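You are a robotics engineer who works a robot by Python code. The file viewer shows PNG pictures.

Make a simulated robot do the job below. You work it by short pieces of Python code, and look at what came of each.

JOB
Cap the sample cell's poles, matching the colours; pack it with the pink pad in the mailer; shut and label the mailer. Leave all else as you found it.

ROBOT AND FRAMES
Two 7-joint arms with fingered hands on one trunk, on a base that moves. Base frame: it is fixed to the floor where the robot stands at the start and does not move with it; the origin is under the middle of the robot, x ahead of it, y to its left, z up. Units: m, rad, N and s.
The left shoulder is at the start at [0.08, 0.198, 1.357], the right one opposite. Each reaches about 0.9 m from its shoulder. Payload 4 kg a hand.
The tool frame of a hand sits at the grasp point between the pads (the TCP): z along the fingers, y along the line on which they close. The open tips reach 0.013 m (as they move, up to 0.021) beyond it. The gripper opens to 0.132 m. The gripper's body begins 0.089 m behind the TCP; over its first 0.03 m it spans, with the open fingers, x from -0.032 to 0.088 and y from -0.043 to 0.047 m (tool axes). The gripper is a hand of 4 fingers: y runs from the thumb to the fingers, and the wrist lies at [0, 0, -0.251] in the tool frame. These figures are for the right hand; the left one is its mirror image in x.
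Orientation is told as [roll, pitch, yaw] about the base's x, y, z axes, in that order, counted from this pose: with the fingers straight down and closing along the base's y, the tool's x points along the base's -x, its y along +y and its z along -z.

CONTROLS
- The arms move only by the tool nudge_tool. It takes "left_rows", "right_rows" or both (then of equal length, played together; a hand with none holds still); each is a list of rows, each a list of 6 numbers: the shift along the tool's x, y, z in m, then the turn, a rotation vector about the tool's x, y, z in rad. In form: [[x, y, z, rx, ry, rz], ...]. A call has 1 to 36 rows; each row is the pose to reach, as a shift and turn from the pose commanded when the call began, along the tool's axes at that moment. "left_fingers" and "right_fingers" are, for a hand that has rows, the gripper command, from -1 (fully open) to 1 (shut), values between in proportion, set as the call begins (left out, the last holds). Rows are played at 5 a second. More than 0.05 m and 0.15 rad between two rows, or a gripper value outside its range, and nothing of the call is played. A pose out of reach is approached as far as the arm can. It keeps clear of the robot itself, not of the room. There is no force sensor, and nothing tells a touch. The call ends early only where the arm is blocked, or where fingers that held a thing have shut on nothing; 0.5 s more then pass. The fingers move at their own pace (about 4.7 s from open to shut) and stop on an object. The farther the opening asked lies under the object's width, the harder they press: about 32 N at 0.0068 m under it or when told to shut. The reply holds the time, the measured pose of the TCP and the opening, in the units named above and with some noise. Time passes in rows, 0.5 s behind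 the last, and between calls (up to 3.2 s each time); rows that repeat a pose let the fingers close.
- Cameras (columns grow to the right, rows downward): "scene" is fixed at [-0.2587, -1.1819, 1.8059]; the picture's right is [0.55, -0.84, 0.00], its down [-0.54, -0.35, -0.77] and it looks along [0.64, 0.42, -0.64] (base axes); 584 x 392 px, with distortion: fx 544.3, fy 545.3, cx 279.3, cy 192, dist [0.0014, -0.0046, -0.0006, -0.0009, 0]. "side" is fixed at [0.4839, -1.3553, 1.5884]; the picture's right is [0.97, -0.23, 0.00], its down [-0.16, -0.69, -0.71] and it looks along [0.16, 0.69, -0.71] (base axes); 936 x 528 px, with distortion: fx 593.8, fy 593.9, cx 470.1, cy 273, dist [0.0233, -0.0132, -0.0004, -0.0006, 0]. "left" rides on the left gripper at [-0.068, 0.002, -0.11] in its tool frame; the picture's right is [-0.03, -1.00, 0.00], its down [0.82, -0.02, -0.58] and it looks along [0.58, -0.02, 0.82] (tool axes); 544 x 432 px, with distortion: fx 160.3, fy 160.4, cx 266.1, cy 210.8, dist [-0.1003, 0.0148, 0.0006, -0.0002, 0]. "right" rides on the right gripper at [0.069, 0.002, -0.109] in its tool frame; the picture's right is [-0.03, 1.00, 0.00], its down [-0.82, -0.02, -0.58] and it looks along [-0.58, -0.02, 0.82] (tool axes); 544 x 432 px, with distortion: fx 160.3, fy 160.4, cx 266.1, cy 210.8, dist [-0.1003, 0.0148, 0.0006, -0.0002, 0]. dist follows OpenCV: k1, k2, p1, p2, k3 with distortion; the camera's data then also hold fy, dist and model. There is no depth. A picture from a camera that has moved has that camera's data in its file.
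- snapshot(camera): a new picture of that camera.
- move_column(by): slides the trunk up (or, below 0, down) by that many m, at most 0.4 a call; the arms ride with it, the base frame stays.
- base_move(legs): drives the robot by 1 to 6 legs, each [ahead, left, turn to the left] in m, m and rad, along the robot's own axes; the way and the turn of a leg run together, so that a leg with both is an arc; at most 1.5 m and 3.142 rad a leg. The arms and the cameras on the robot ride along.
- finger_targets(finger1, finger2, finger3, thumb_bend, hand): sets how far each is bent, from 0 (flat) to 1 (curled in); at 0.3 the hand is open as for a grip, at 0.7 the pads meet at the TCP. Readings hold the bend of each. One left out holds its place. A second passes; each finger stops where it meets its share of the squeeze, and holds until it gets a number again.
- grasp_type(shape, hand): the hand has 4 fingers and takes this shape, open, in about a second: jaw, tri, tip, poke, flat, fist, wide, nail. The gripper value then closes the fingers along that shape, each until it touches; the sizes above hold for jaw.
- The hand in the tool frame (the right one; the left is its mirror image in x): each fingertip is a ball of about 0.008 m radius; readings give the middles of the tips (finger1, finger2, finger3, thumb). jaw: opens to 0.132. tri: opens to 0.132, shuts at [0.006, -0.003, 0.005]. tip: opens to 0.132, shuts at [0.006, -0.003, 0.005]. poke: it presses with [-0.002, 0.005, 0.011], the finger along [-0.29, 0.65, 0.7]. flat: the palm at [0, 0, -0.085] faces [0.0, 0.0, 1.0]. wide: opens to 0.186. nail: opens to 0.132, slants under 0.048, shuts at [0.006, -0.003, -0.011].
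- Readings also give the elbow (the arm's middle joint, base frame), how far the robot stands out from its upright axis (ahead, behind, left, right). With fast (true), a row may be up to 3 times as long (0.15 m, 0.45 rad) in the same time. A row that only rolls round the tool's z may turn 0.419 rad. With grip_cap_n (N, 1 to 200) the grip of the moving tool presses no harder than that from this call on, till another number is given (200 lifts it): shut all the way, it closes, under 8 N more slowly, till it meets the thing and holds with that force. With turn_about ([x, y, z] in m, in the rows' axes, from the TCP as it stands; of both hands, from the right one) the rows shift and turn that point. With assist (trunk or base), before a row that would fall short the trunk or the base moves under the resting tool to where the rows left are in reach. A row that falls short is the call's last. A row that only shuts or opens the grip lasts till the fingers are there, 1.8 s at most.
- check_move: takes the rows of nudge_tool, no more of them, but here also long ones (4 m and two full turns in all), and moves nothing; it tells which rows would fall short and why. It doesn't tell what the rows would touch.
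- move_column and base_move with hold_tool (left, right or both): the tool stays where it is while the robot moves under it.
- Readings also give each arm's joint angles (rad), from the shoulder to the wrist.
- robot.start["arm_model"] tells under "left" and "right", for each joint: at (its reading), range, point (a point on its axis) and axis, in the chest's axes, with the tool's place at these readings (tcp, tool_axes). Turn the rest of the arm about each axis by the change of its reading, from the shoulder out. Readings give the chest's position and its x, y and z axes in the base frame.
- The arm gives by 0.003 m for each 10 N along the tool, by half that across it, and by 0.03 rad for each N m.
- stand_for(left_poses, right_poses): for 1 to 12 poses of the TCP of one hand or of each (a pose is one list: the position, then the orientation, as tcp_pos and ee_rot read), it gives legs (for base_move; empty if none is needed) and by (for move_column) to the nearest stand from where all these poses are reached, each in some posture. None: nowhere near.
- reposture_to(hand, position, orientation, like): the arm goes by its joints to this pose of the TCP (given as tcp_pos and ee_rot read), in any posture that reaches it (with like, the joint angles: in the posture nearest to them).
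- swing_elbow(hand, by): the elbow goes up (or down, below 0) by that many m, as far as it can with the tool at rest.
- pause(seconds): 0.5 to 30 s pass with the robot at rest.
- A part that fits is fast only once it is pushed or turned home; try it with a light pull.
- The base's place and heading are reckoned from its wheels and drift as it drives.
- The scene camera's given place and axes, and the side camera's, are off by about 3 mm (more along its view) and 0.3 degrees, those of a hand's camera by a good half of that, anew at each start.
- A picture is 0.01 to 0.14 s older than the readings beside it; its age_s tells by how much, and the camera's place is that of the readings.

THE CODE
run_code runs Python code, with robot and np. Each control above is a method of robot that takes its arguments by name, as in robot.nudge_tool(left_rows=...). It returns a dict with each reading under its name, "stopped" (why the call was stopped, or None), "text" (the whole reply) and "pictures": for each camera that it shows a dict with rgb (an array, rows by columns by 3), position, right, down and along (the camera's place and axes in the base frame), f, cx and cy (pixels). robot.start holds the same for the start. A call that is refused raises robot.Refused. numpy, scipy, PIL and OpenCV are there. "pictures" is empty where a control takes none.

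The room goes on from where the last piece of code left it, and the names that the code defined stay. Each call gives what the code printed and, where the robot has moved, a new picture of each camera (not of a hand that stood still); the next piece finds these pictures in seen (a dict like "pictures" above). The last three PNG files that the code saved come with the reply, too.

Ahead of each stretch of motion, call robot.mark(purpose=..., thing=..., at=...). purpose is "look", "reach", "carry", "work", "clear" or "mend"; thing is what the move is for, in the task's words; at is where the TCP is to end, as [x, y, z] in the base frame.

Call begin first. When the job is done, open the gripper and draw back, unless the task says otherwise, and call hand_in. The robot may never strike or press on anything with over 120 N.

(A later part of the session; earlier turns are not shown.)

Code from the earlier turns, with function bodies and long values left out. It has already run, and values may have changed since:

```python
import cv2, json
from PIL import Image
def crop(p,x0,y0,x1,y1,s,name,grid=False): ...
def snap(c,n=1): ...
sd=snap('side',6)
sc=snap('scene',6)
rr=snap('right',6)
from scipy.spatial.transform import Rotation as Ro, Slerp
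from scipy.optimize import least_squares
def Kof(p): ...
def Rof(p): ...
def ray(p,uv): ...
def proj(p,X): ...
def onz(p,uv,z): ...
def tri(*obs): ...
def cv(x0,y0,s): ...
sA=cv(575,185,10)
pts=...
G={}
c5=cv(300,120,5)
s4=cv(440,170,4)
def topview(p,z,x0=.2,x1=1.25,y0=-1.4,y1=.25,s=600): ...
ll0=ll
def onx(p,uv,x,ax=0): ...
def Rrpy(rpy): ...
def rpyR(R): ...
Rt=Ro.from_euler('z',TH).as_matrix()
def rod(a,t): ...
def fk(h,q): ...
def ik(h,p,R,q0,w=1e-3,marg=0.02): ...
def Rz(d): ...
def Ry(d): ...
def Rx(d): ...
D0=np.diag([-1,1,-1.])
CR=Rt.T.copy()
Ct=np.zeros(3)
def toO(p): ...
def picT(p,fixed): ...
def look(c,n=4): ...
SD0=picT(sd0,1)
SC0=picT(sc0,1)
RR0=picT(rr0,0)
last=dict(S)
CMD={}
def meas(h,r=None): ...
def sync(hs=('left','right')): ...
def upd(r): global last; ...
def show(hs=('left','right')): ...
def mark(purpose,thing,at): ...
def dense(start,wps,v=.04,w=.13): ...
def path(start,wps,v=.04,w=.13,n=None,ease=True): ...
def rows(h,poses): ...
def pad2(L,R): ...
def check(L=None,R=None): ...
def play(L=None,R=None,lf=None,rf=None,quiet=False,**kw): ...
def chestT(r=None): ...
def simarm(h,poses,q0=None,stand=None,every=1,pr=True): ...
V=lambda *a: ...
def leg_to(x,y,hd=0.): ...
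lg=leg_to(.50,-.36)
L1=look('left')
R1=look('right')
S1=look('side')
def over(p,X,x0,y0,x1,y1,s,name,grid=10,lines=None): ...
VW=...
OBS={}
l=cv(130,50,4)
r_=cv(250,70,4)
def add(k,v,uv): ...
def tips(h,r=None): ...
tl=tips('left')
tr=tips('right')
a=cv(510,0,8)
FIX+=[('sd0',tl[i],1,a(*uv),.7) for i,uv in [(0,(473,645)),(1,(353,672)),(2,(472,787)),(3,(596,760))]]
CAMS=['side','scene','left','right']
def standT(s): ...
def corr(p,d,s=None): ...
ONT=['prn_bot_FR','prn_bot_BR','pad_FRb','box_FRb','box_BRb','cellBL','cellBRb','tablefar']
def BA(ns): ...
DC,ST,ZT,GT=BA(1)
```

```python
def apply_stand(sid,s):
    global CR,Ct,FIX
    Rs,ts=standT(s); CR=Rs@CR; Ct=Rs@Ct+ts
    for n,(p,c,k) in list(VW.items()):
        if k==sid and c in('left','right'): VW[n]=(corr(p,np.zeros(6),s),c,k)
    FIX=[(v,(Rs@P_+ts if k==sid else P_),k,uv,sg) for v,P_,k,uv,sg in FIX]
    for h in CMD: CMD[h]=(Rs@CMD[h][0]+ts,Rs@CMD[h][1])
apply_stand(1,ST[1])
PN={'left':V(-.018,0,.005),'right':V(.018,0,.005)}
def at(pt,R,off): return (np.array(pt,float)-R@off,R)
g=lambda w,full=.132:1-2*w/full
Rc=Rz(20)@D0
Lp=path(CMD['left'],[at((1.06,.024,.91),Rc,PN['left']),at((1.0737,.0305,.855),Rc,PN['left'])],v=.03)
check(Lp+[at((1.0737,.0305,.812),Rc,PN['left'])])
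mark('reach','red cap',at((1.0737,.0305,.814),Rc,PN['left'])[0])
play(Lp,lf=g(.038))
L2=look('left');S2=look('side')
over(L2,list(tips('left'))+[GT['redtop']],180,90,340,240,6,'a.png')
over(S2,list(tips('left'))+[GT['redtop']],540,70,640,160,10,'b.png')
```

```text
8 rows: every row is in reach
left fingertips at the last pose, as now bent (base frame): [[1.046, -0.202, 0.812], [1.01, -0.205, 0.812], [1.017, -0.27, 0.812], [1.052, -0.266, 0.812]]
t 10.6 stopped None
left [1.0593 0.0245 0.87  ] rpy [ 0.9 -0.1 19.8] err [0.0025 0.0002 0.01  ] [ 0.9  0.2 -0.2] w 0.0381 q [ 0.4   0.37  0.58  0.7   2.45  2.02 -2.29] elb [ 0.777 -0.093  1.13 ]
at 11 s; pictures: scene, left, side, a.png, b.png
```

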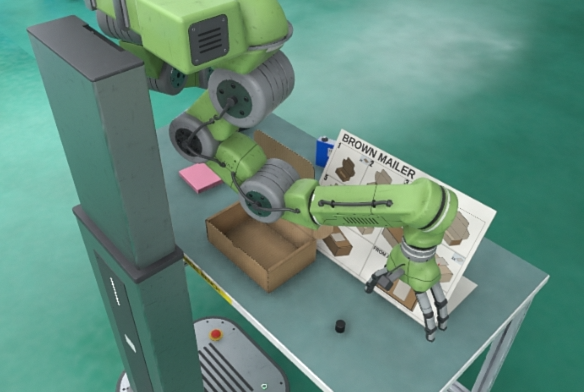

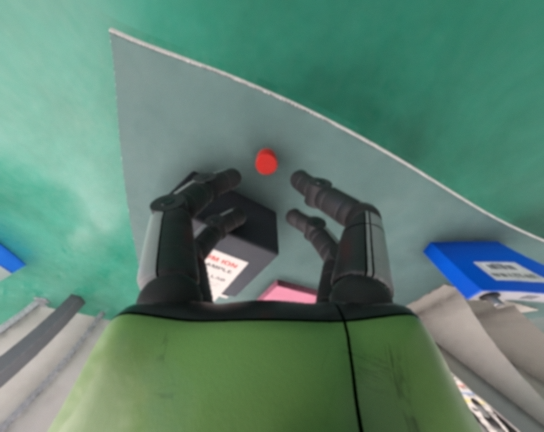

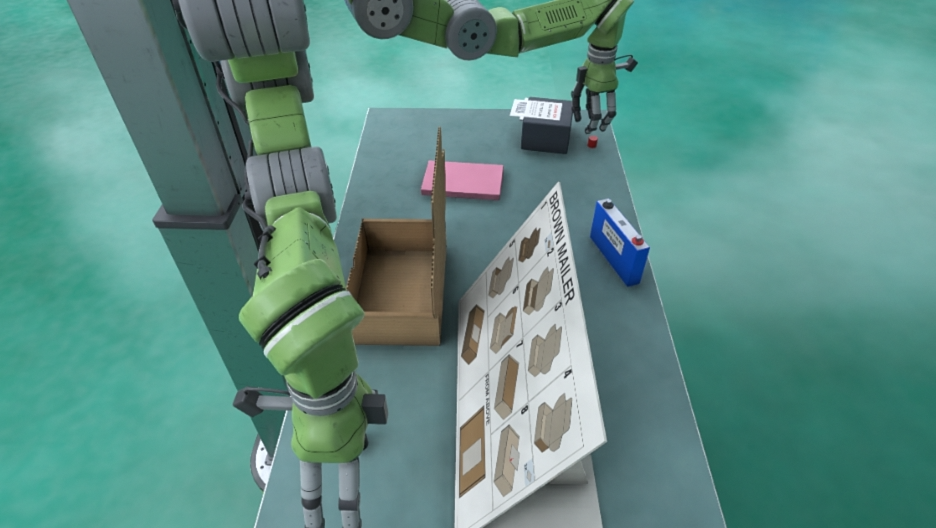

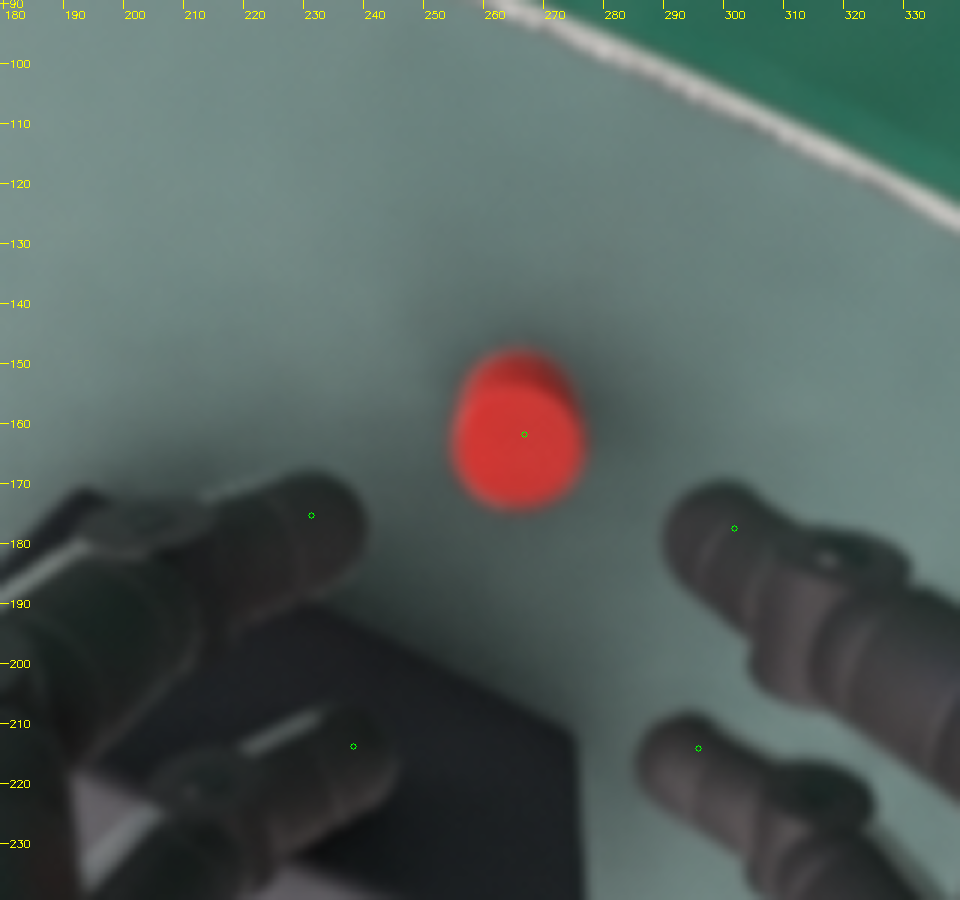

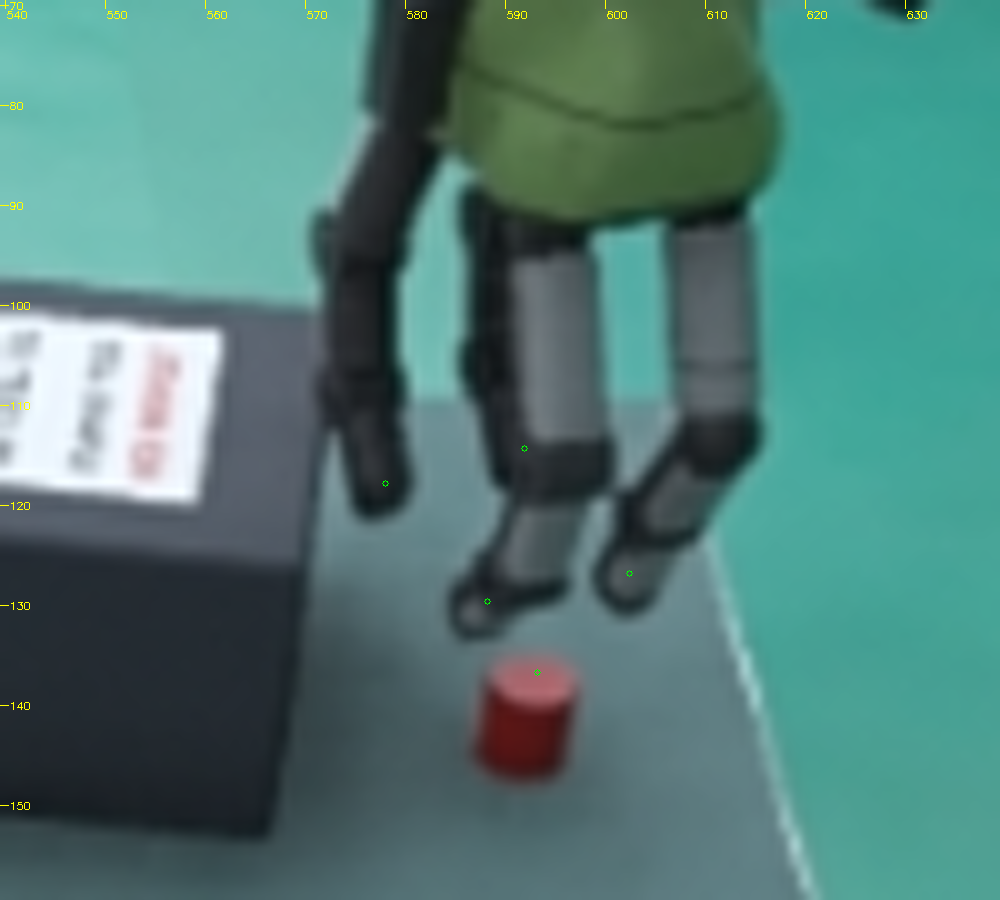

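```python
p,R=meas('left'); print(R.T@(L2['position']-p)); L2b=look('left'); print(R.T@(L2b['position']-p), tips('left'))
print(last['text'])
S2b=look('side')
d=np.abs(S2b['rgb'].astype(float)-SD0['rgb']).astype(np.uint8)
crop({'rgb':np.clip(d.astype(int)*4,0,255).astype(np.uint8)},490,70,640,170,7,'a.png',10)
gam=lambda p,gm=.55:{**p,'rgb':(255*(p['rgb']/255.)**gm).astype(np.uint8)}
crop(gam(L2b),140,140,300,310,6,'b.png',10)
```

```text
[-0.0673  0.0023 -0.1101]
[-0.0673  0.0023 -0.1101] [[ 1.0674  0.0567  0.866 ]
 [ 1.0336  0.0418  0.8654]
 [ 1.0516 -0.0066  0.8641]
 [ 1.0851  0.0054  0.8645]]
time: 10.6
left_tcp_pos: [1.034, -0.2368, 0.87]
left_ee_rot: [0.016, -0.002, 0.092]
left_gripper_width: 0.0381
left_shape: tri
left_bend: [0.59, 0.6, 0.59, 0.58]
left_fingertips: [[-0.0185, 0.0274, 0.0045], [0.0183, 0.0248, 0.005], [0.0178, -0.0268, 0.0054], [-0.0178, -0.0269, 0.0051]]
left_joint angles: [0.405, 0.37, 0.581, 0.698, 2.454, 2.023, -2.288]
left_elbow: [0.7309, -0.2793, 1.1304]
right_tcp_pos: [0.4294, -1.0204, 0.975]
right_ee_rot: [0.0, 0.0, -0.271]
right_gripper_width: 0.1321
right_shape: jaw
right_bend: [0.3, 0.3, 0.3, 0.3]
right_fingertips: [[0.0184, 0.0744, 0.0053], [-0.0179, 0.0743, 0.0054], [-0.0187, -0.074, 0.0046], [0.0179, -0.0744, 0.0052]]
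right_joint angles: [1.237, -0.726, 1.52, 1.183, 2.075, 2.604, -0.733]
right_elbow: [0.4084, -0.722, 1.1406]
left joints allow a turn about the tool's z of: [0.698, -5.236]
trunk travel left (down, up): [-0.766, 0.074]
robot x, y, heading: [0.3819, -0.4792, -0.272]
stands out: [0.655, 0.275, 0.475, 0.593]
chest position: [0.3849, -0.4806, 1.3573]
chest axes: [[0.9637, -0.2669, -0.0006], [0.2669, 0.9637, 0.0017], [0.0001, -0.0018, 1.0]]
at 11 s; pictures: a.png, b.png
```

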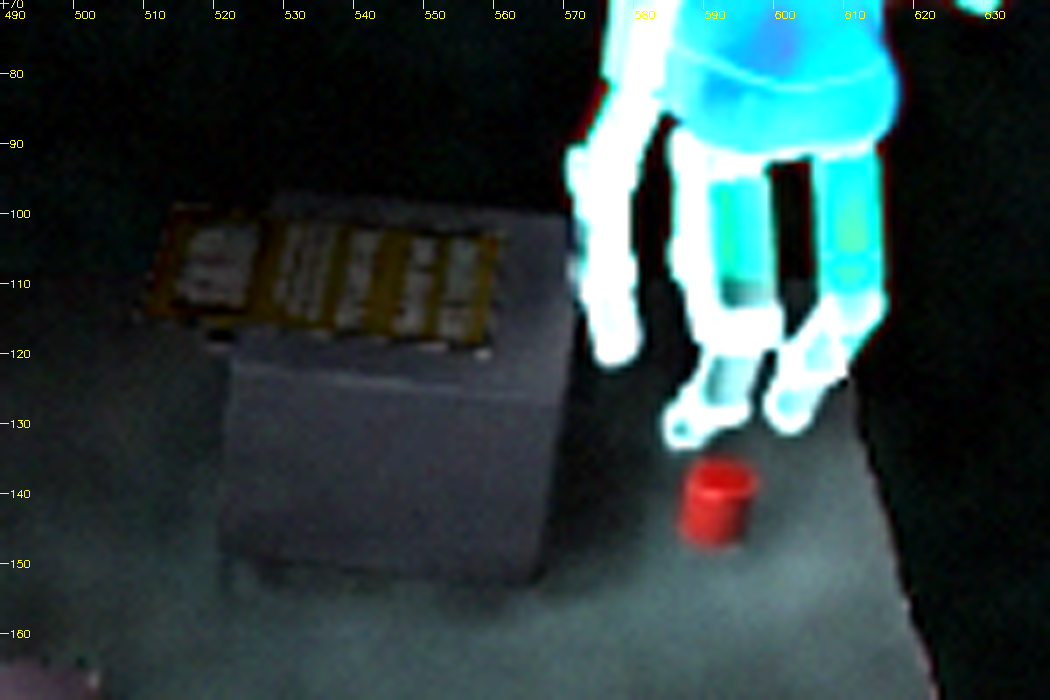

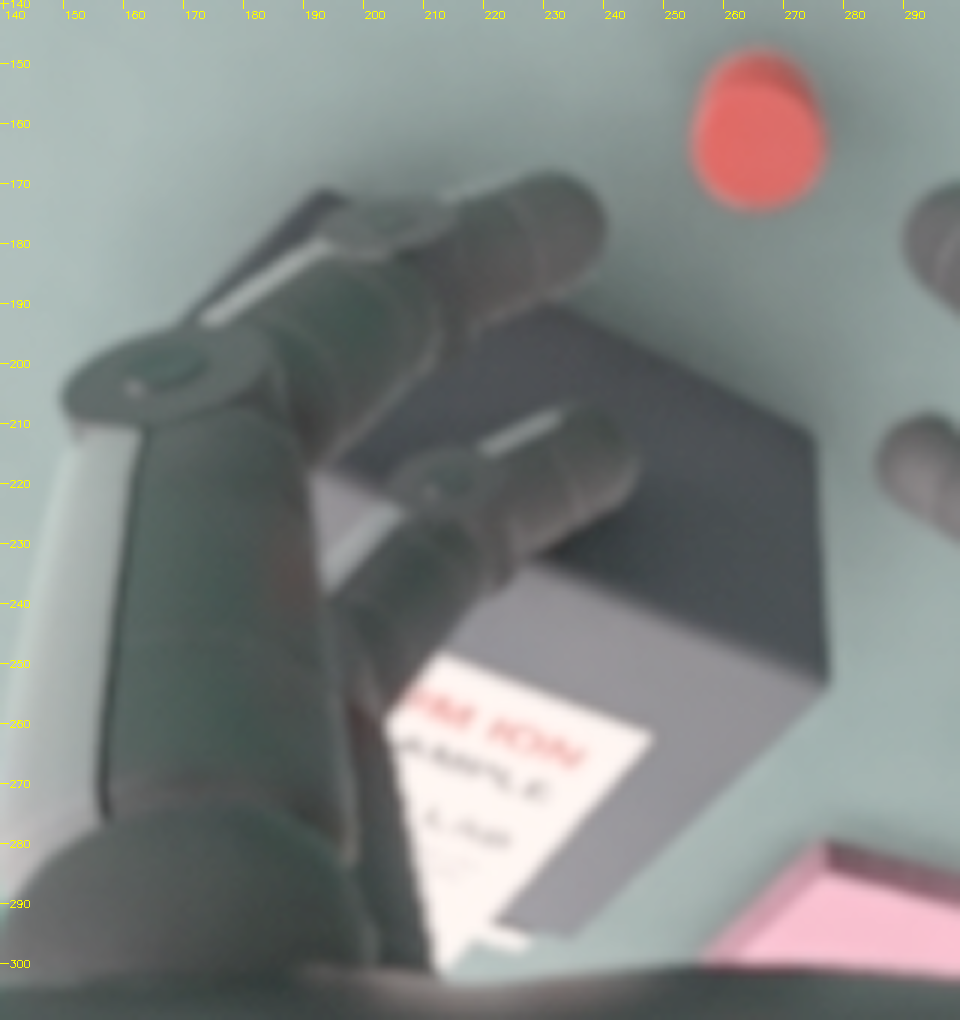

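```python
cam=lambda p,c:corr(p,DC[c])
capR=onz(cam(L2,'left'),cv(180,90,6)(518,447),.8225); print(capR)
Rc=Rz(-10)@D0; o=PN['left']; cx,cy=capR[:2]
Lp=path(CMD['left'],[at((cx+.006,cy,.871),Rz(17)@D0,o),at((cx+.006,cy-.001,.868),Rz(0)@D0,o),at((cx+.003,cy,.853),Rc,o),at((cx,cy,.8145),Rc,o)],v=.014,w=.12)
check(Lp)
mark('mend','red cap',Lp[-1][0])
play(Lp)
L3=look('left');S3=look('side')
over(gam(cam(L3,'left'),.7),list(tips('left'))+[capR],210,140,320,240,9,'a.png')
over(cam(S3,'side'),list(tips('left'))+[capR],550,100,630,165,12,'b.png')
```

```text
[1.0733 0.0306 0.8225]
10 rows: every row is in reach
left fingertips at the last pose, as now bent (base frame): [[1.06, -0.209, 0.814], [1.026, -0.196, 0.814], [1.005, -0.243, 0.814], [1.037, -0.258, 0.814]]
t 13.0 stopped None
left [1.0563 0.0337 0.8192] rpy [ 0.1  0.3 -9.7] err [ 0.0008 -0.0001 -0.0003] [0.1 0.3 0.3] w 0.0382 q [ 0.43  0.42  0.48  0.6   2.57  1.82 -2.72] elb [ 0.776 -0.086  1.127]
at 13 s; pictures: scene, left, side, a.png, b.png
```

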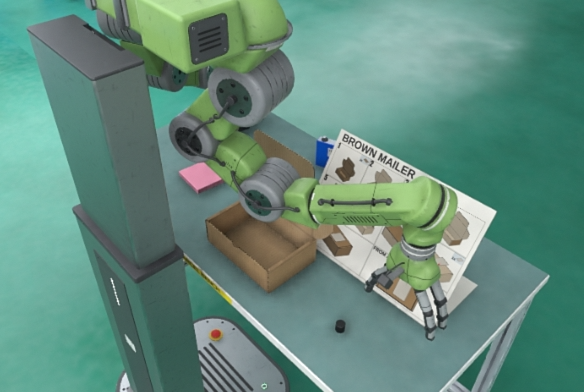

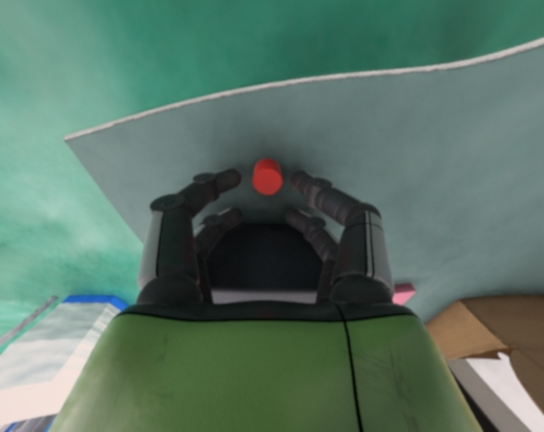

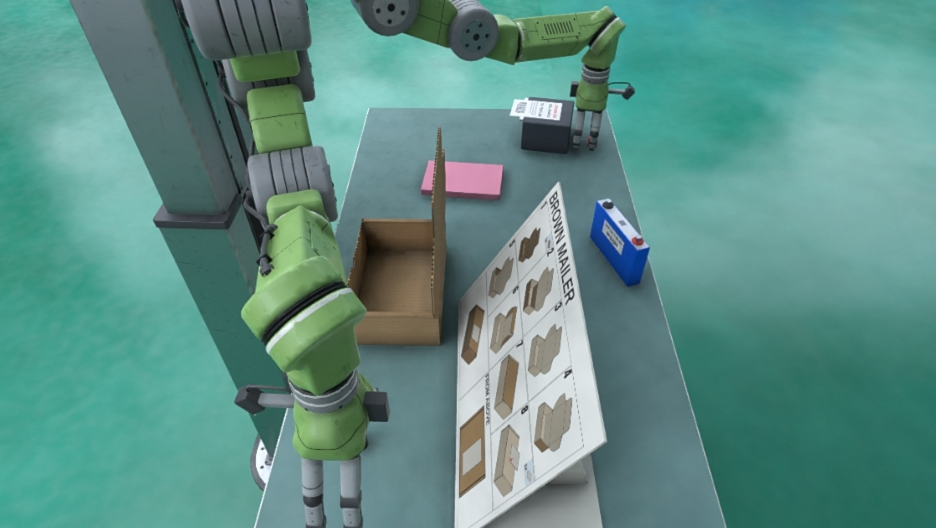

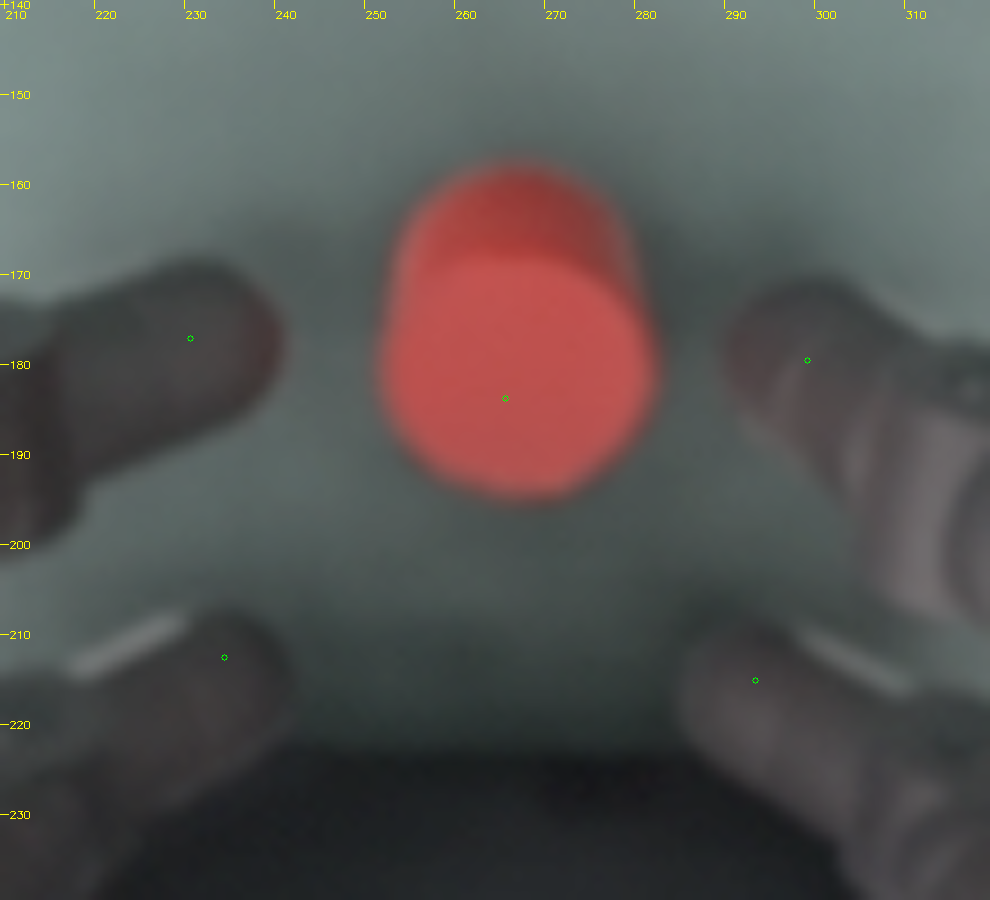

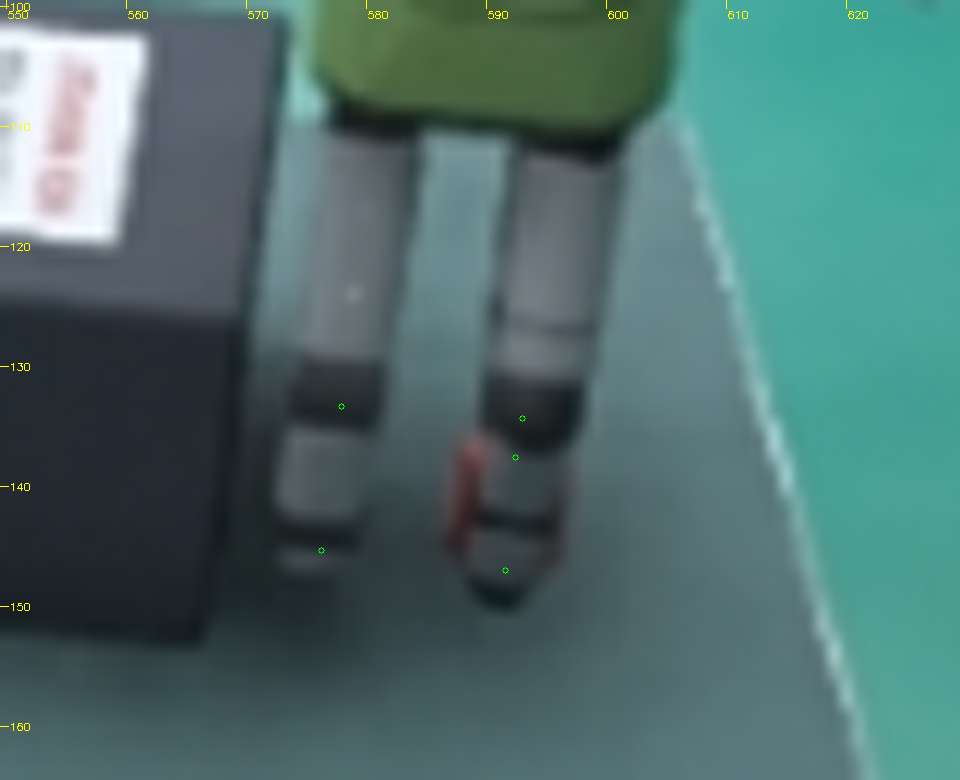

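```python
def contour(p,score,roi,thr,s=8,seed=None):
    x0,y0,x1,y1=roi; im=cv2.resize(p['rgb'][y0:y1,x0:x1].astype(np.float32),None,fx=s,fy=s,interpolation=cv2.INTER_CUBIC)
    sc_=score(im)
    if thr is None: thr=(np.percentile(sc_[sc_>(sc_.max()+np.median(sc_[0]))/2],50)+np.median(sc_[0]))/2
    cs,_=cv2.findContours((sc_>thr).astype(np.uint8),cv2.RETR_EXTERNAL,cv2.CHAIN_APPROX_NONE)
    c=max(cs,key=cv2.contourArea)[:,0].astype(float); return (c+.5)/s-.5+[x0,y0]
red=lambda im:im[...,0]-im[...,1]
an=np.linspace(0,2*np.pi,48,endpoint=False)
def circ(c,r,R=np.eye(3)): return np.array(c)+(np.c_[r*np.cos(an),r*np.sin(an),0*an])@R.T
def sdist(p,X,C):
    h=cv2.convexHull(proj(p,X).astype(np.float32)-C.mean(0).astype(np.float32),returnPoints=False)[:,0]; H=proj(p,X)[h]
    e=np.roll(H,-1,0)-H; n=np.c_[e[:,1],-e[:,0]]/np.linalg.norm(e,axis=1)[:,None]
    n*=np.sign(((H-H.mean(0))*n).sum(1))[:,None]
    return ((C[:,None]-H[None])*n[None]).sum(2).max(1)
vs=[(cam(L1,'left'),(235,62,280,105)),(cam(L2,'left'),(245,138,288,182)),(cam(L3,'left'),(244,148,289,204))]
Cs=[contour(p,red,roi,None)[::6] for p,roi in vs]
def f(x): 
    X=np.vstack([circ(x[:3],x[3]),circ(x[:3]-V(0,0,x[4]),x[3])]); return np.concatenate([sdist(p,X,C) for (p,_),C in zip(vs,Cs)])
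s=least_squares(f,[*capR,.011,.02],x_scale=.001,diff_step=1e-5); print(s.x,np.std(s.fun))
for (p,_),C in zip(vs,Cs):
    s=least_squares(lambda x:sdist(p,np.vstack([circ(x,.011),circ(x-V(0,0,.02),.011)]),C),capR,x_scale=.001,diff_step=1e-5); print(s.x,np.std(s.fun))
print(tips('left'))
```

```text
[1.0736 0.0306 0.8203 0.0113 0.0193] 1.6954238927960688
[1.0747 0.0364 0.8191] 0.15785688392251768
[1.0718 0.0303 0.8193] 0.34783042933819897
[1.0746 0.0296 0.8219] 0.4358799992879321
[[1.0791 0.0576 0.8146]
 [1.0439 0.0638 0.813 ]
 [1.0342 0.0103 0.8139]
 [1.0693 0.0042 0.814 ]]
at 13 s; pictures: none, as the robot has not moved
```

```python
sdC=cam(SD0,'side'); scC=cam(SC0,'scene')
poleR=onz(sdC,sA(628,557),.894); poleB=onz(sdC,sA(332,200),.894); print(poleR,poleB,onz(sdC,sA(640,521),.902))
p0,R0=CMD['left']
Lp=path(CMD['left'],[(p0+V(.002,0,.03),R0),(p0+V(.006,-.05,.11),R0),at((poleR[0],poleR[1]+.08,.965),Rz(-15)@D0,o),at((poleR[0],poleR[1],.955),Rz(-15)@D0,o)],v=.035)
check(Lp)
mark('reach','red cap',p0)
play([CMD['left']]*2,lf=g(.0135))
print(last['left_fingertips'])
L4=look('left'); over(gam(cam(L4,'left'),.7),list(tips('left')),210,140,320,240,9,'a.png')
```

```text
[ 1.0866 -0.4107  0.894 ] [ 1.0489 -0.3117  0.894 ] [ 1.0871 -0.4102  0.902 ]
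17 rows: every row is in reach
left fingertips at the last pose, as now bent (base frame): [[0.964, -0.641, 0.955], [0.934, -0.622, 0.953], [0.907, -0.67, 0.954], [0.938, -0.688, 0.954]]
t 14.5 stopped None
left [1.0564 0.0337 0.8195] rpy [ 0.1  0.2 -9.7] err [ 0.0009 -0.      0.    ] [0.1 0.1 0.3] w 0.0182 q [ 0.43  0.42  0.48  0.6   2.57  1.82 -2.72] elb [ 0.778 -0.087  1.127]
[[-0.0182, 0.0155, 0.0046], [0.0181, 0.0044, 0.0002], [0.0183, -0.0038, 0.0], [-0.0177, -0.0147, 0.0045]]
at 15 s; pictures: scene, left, side, a.png
```

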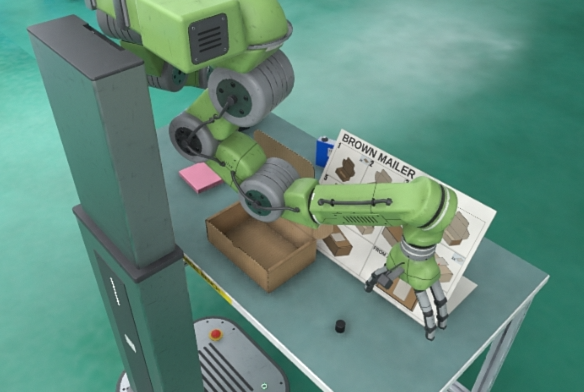

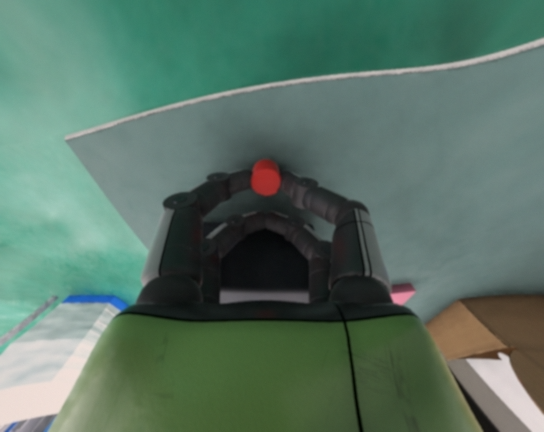

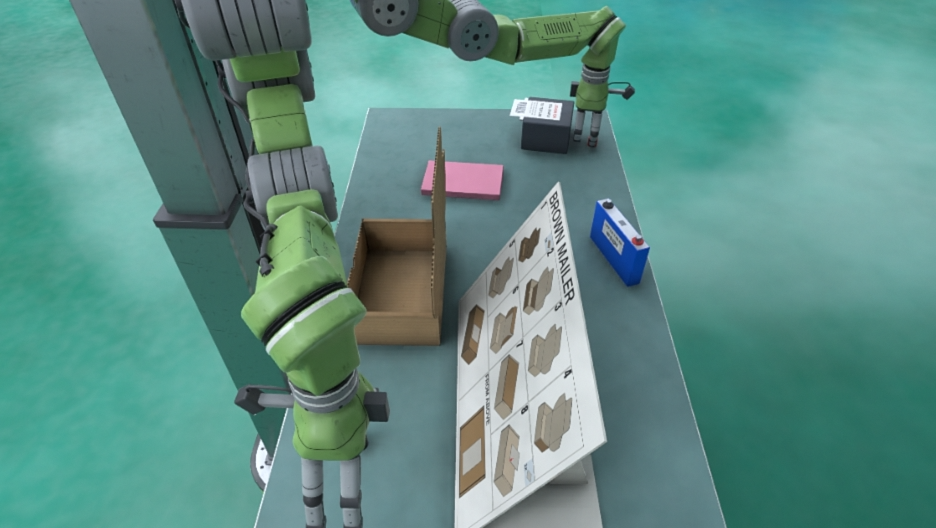

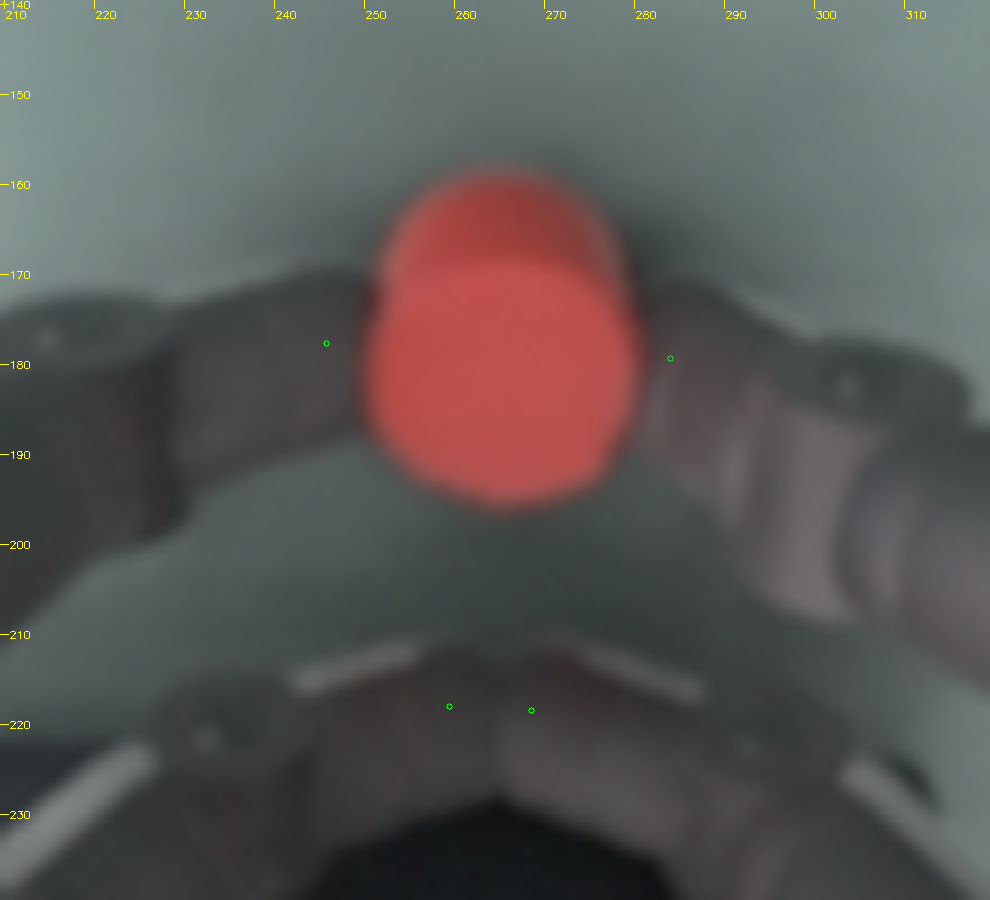

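```python
def fitcap(p,h,score,roi,thr=None,tilt=False,rad=.011,ht=.02):
    P_,R_=meas(h); C=contour(p,score,roi,thr)[::6]
    def mod(x):
        Rr=R_@(Ro.from_rotvec([x[3],x[4],0]).as_matrix() if tilt else np.eye(3)); c=P_+R_@x[:3]
        return np.vstack([circ(c-Rr[:,2]*ht/2,rad,Rr),circ(c+Rr[:,2]*ht/2,rad,Rr)])
    s=least_squares(lambda x:sdist(p,mod(x),C),np.r_[PN[h]+V(0,1e-4,.003),[1e-3,1e-3] if tilt else []],x_scale=.001,jac='3-point',loss='soft_l1',f_scale=.3)
    return s.x,np.std(s.fun)
print(fitcap(cam(L4,'left'),'left',red,(240,148,290,204),40))
mark('carry','red cap',Lp[-1][0])
play(Lp)
L5=look('left',6);S5=look('side',6)
over(cam(L5,'left'),[poleR,poleB],130,90,330,220,6,'a.png')
crop(L5,235,130,300,200,14,'b.png',10)
over(cam(S5,'side'),list(tips('left'))+[poleR,poleB],590,170,680,260,10,'c.png')
```

```text
(array([-0.0196,  0.0002,  0.0035]), np.float64(0.4183926219284427))
t 16.4 stopped stopped in row 8 (left hand): the held thing left the tool; the commanded pose is now the measured one
left [ 1.0638 -0.0975  0.9503] rpy [  0.2  -0.1 -11.1] err [-0.0054  0.3085 -0.0097] [ 0.2 -0.1  3.9] w 0.0141 q [ 0.18  0.15  0.97  0.74  2.26  2.36 -2.81] elb [ 0.761 -0.147  1.148]
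time: 16.4
left_tcp_pos: [1.0077, -0.3561, 0.9503]
left_ee_rot: [0.004, -0.001, -0.447]
left_gripper_width: 0.0141
left_shape: tri
left_bend: [0.67, 0.67, 0.67, 0.66]
left_fingertips: [[-0.018, 0.0131, 0.0042], [0.0179, 0.0125, 0.0041], [0.0176, -0.0133, 0.004], [-0.0187, -0.0146, 0.0047]]
left_joint angles: [0.175, 0.15, 0.969, 0.744, 2.255, 2.363, -2.81]
left_elbow: [0.7025, -0.3283, 1.1481]
right_tcp_pos: [0.4302, -1.0189, 0.9749]
right_ee_rot: [-0.001, 0.0, -0.271]
right_gripper_width: 0.1321
right_shape: jaw
right_bend: [0.3, 0.3, 0.3, 0.3]
right_fingertips: [[0.0184, 0.0744, 0.0053], [-0.0179, 0.0743, 0.0054], [-0.0187, -0.074, 0.0046], [0.0179, -0.0744, 0.0052]]
right_joint angles: [1.237, -0.726, 1.524, 1.183, 2.073, 2.604, -0.733]
right_elbow: [0.4084, -0.722, 1.1406]
left joints allow a turn about the tool's z of: [0.349, -6.109]
trunk travel left (down, up): [-0.766, 0.074]
robot x, y, heading: [0.3818, -0.4791, -0.272]
stands out: [0.664, 0.275, 0.343, 0.592]
chest position: [0.3857, -0.4806, 1.3569]
chest axes: [[0.9638, -0.2665, -0.0016], [0.2665, 0.9638, 0.0011], [0.0012, -0.0015, 1.0]]
stopped in row 8 (left hand): the held thing left the tool; the commanded pose is now the measured one
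at 18 s; pictures: scene, left, side, a.png, b.png, c.png
```

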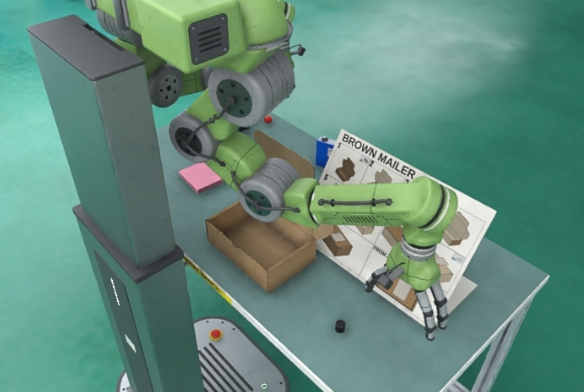

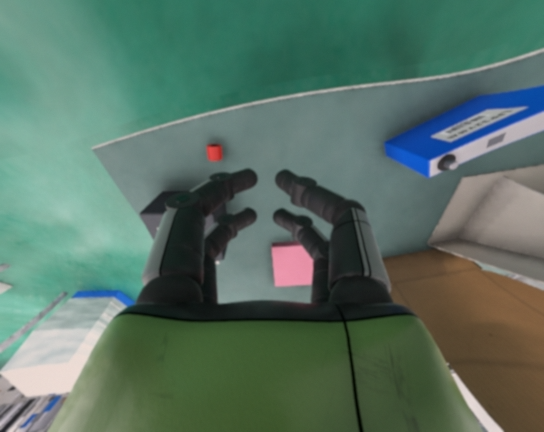

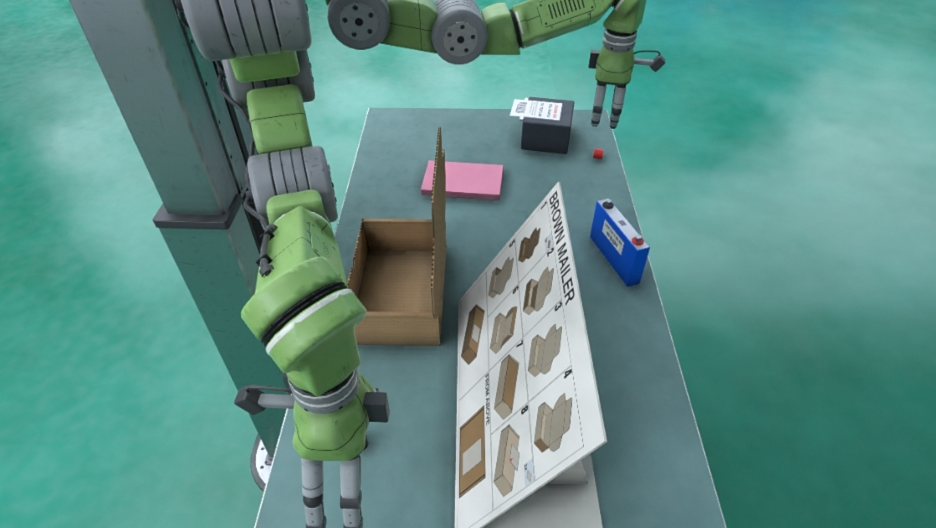

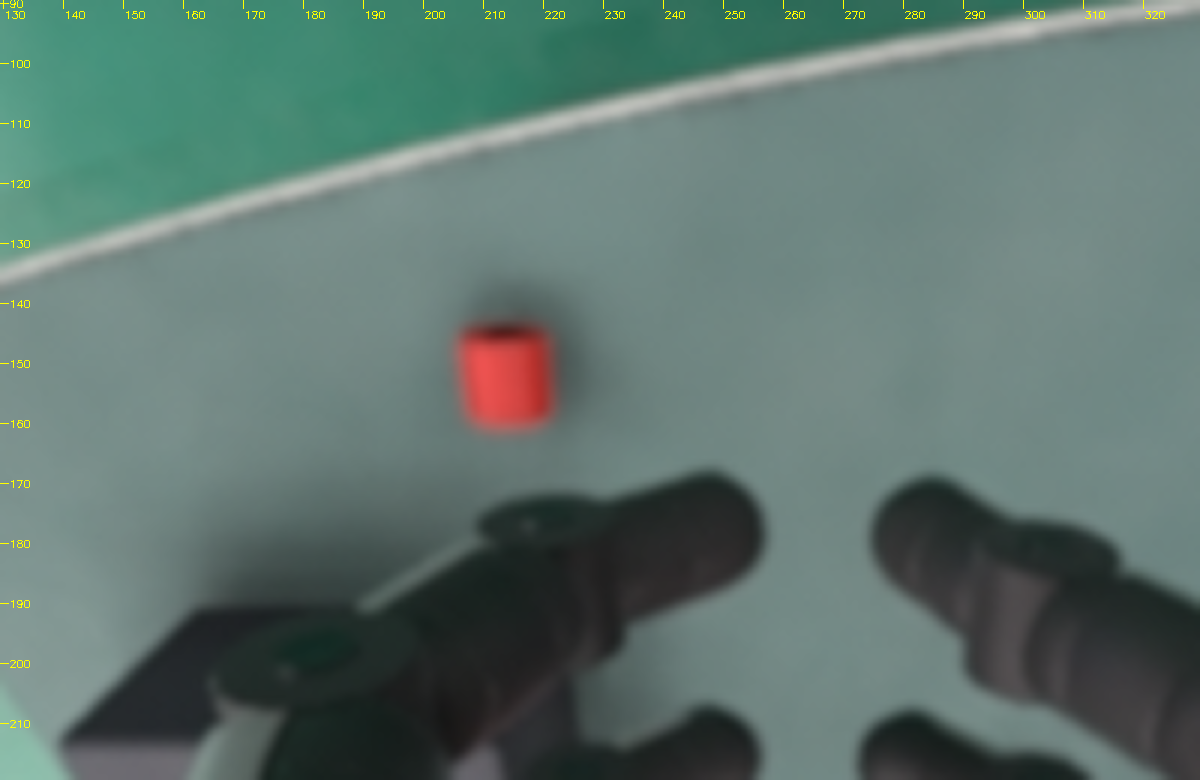

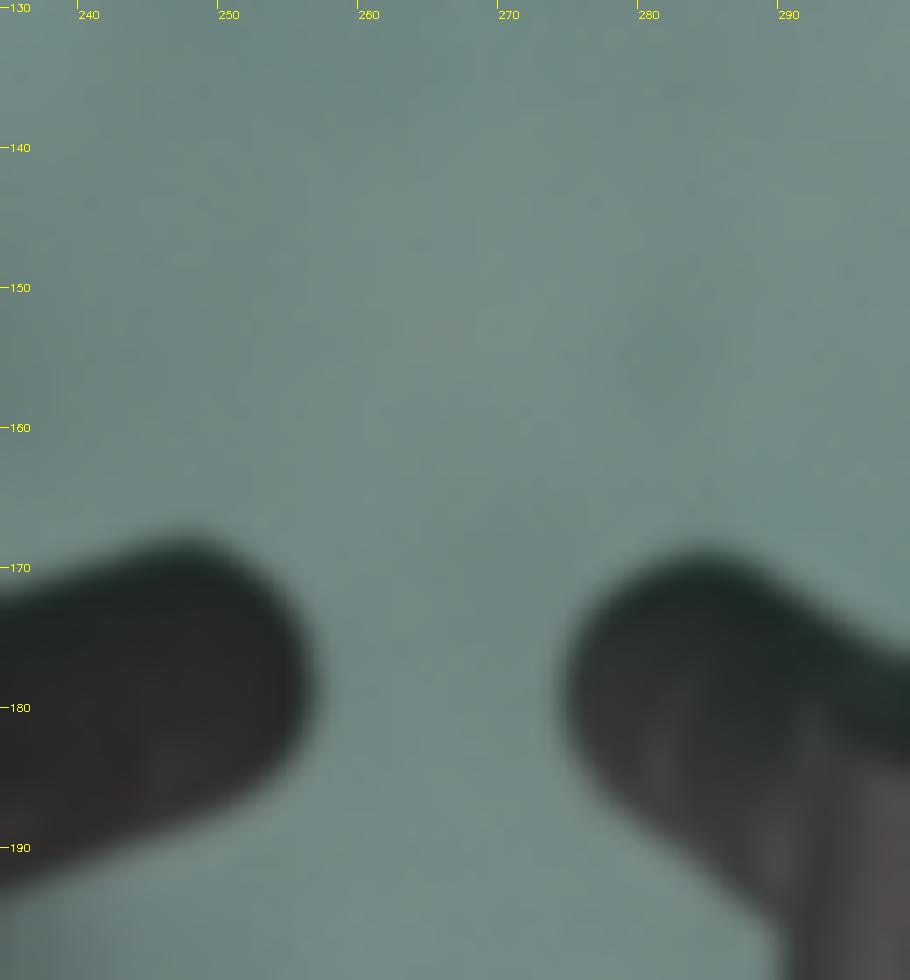

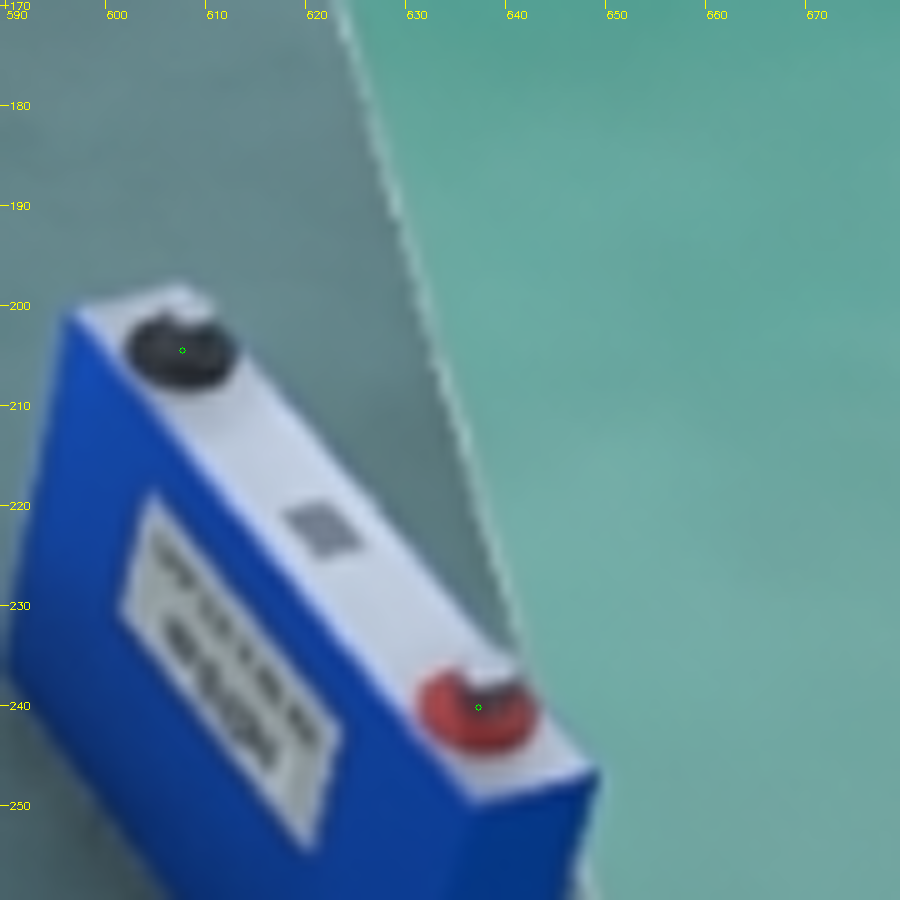

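```python
L6=look('left',6);S6=look('side',4);C6=look('scene',4)
def lying(x,rad=.011,ht=.02):
    Rr=Ro.from_euler('z',x[3]).as_matrix()@Ry(90); c=np.array(x[:3])
    return np.vstack([circ(c-Rr[:,2]*ht/2,rad,Rr),circ(c+Rr[:,2]*ht/2,rad,Rr)])
for Lx in (L5,L6):
    p=cam(Lx,'left'); C=contour(p,red,(195,132,235,170),None)[::4]
    s=least_squares(lambda x:sdist(p,lying([x[0],x[1],.812,x[2]],x[3],x[4]),C),[1.08,-.02,-.17,.011,.02],x_scale=[.001,.001,.1,.001,.001],jac='3-point'); print(s.x,np.degrees(s.x[2]),np.std(s.fun),C.mean(0))
xl=[s.x[0],s.x[1],.812,s.x[2]]
over(p,None,195,132,235,172,20,'a.png',lines=[lying(xl)[:48],lying(xl)[48:]])
over(cam(S6,'side'),None,580,135,620,175,20,'b.png',lines=[lying(xl)[:48],lying(xl)[48:]])
over(cam(C6,'scene'),None,250,100,290,140,20,'c.png',lines=[lying(xl)[:48],lying(xl)[48:]])
```

```text
[ 1.0791 -0.0197 -0.2437  0.0112  0.0188] -13.964266819316657 0.20879204312372177 [213.8715 152.467 ]
[ 1.0792 -0.0201 -0.2457  0.0111  0.0186] -14.079524431244629 0.20688770476108115 [214.0307 152.3078]
at 18 s; pictures: a.png, b.png, c.png
```

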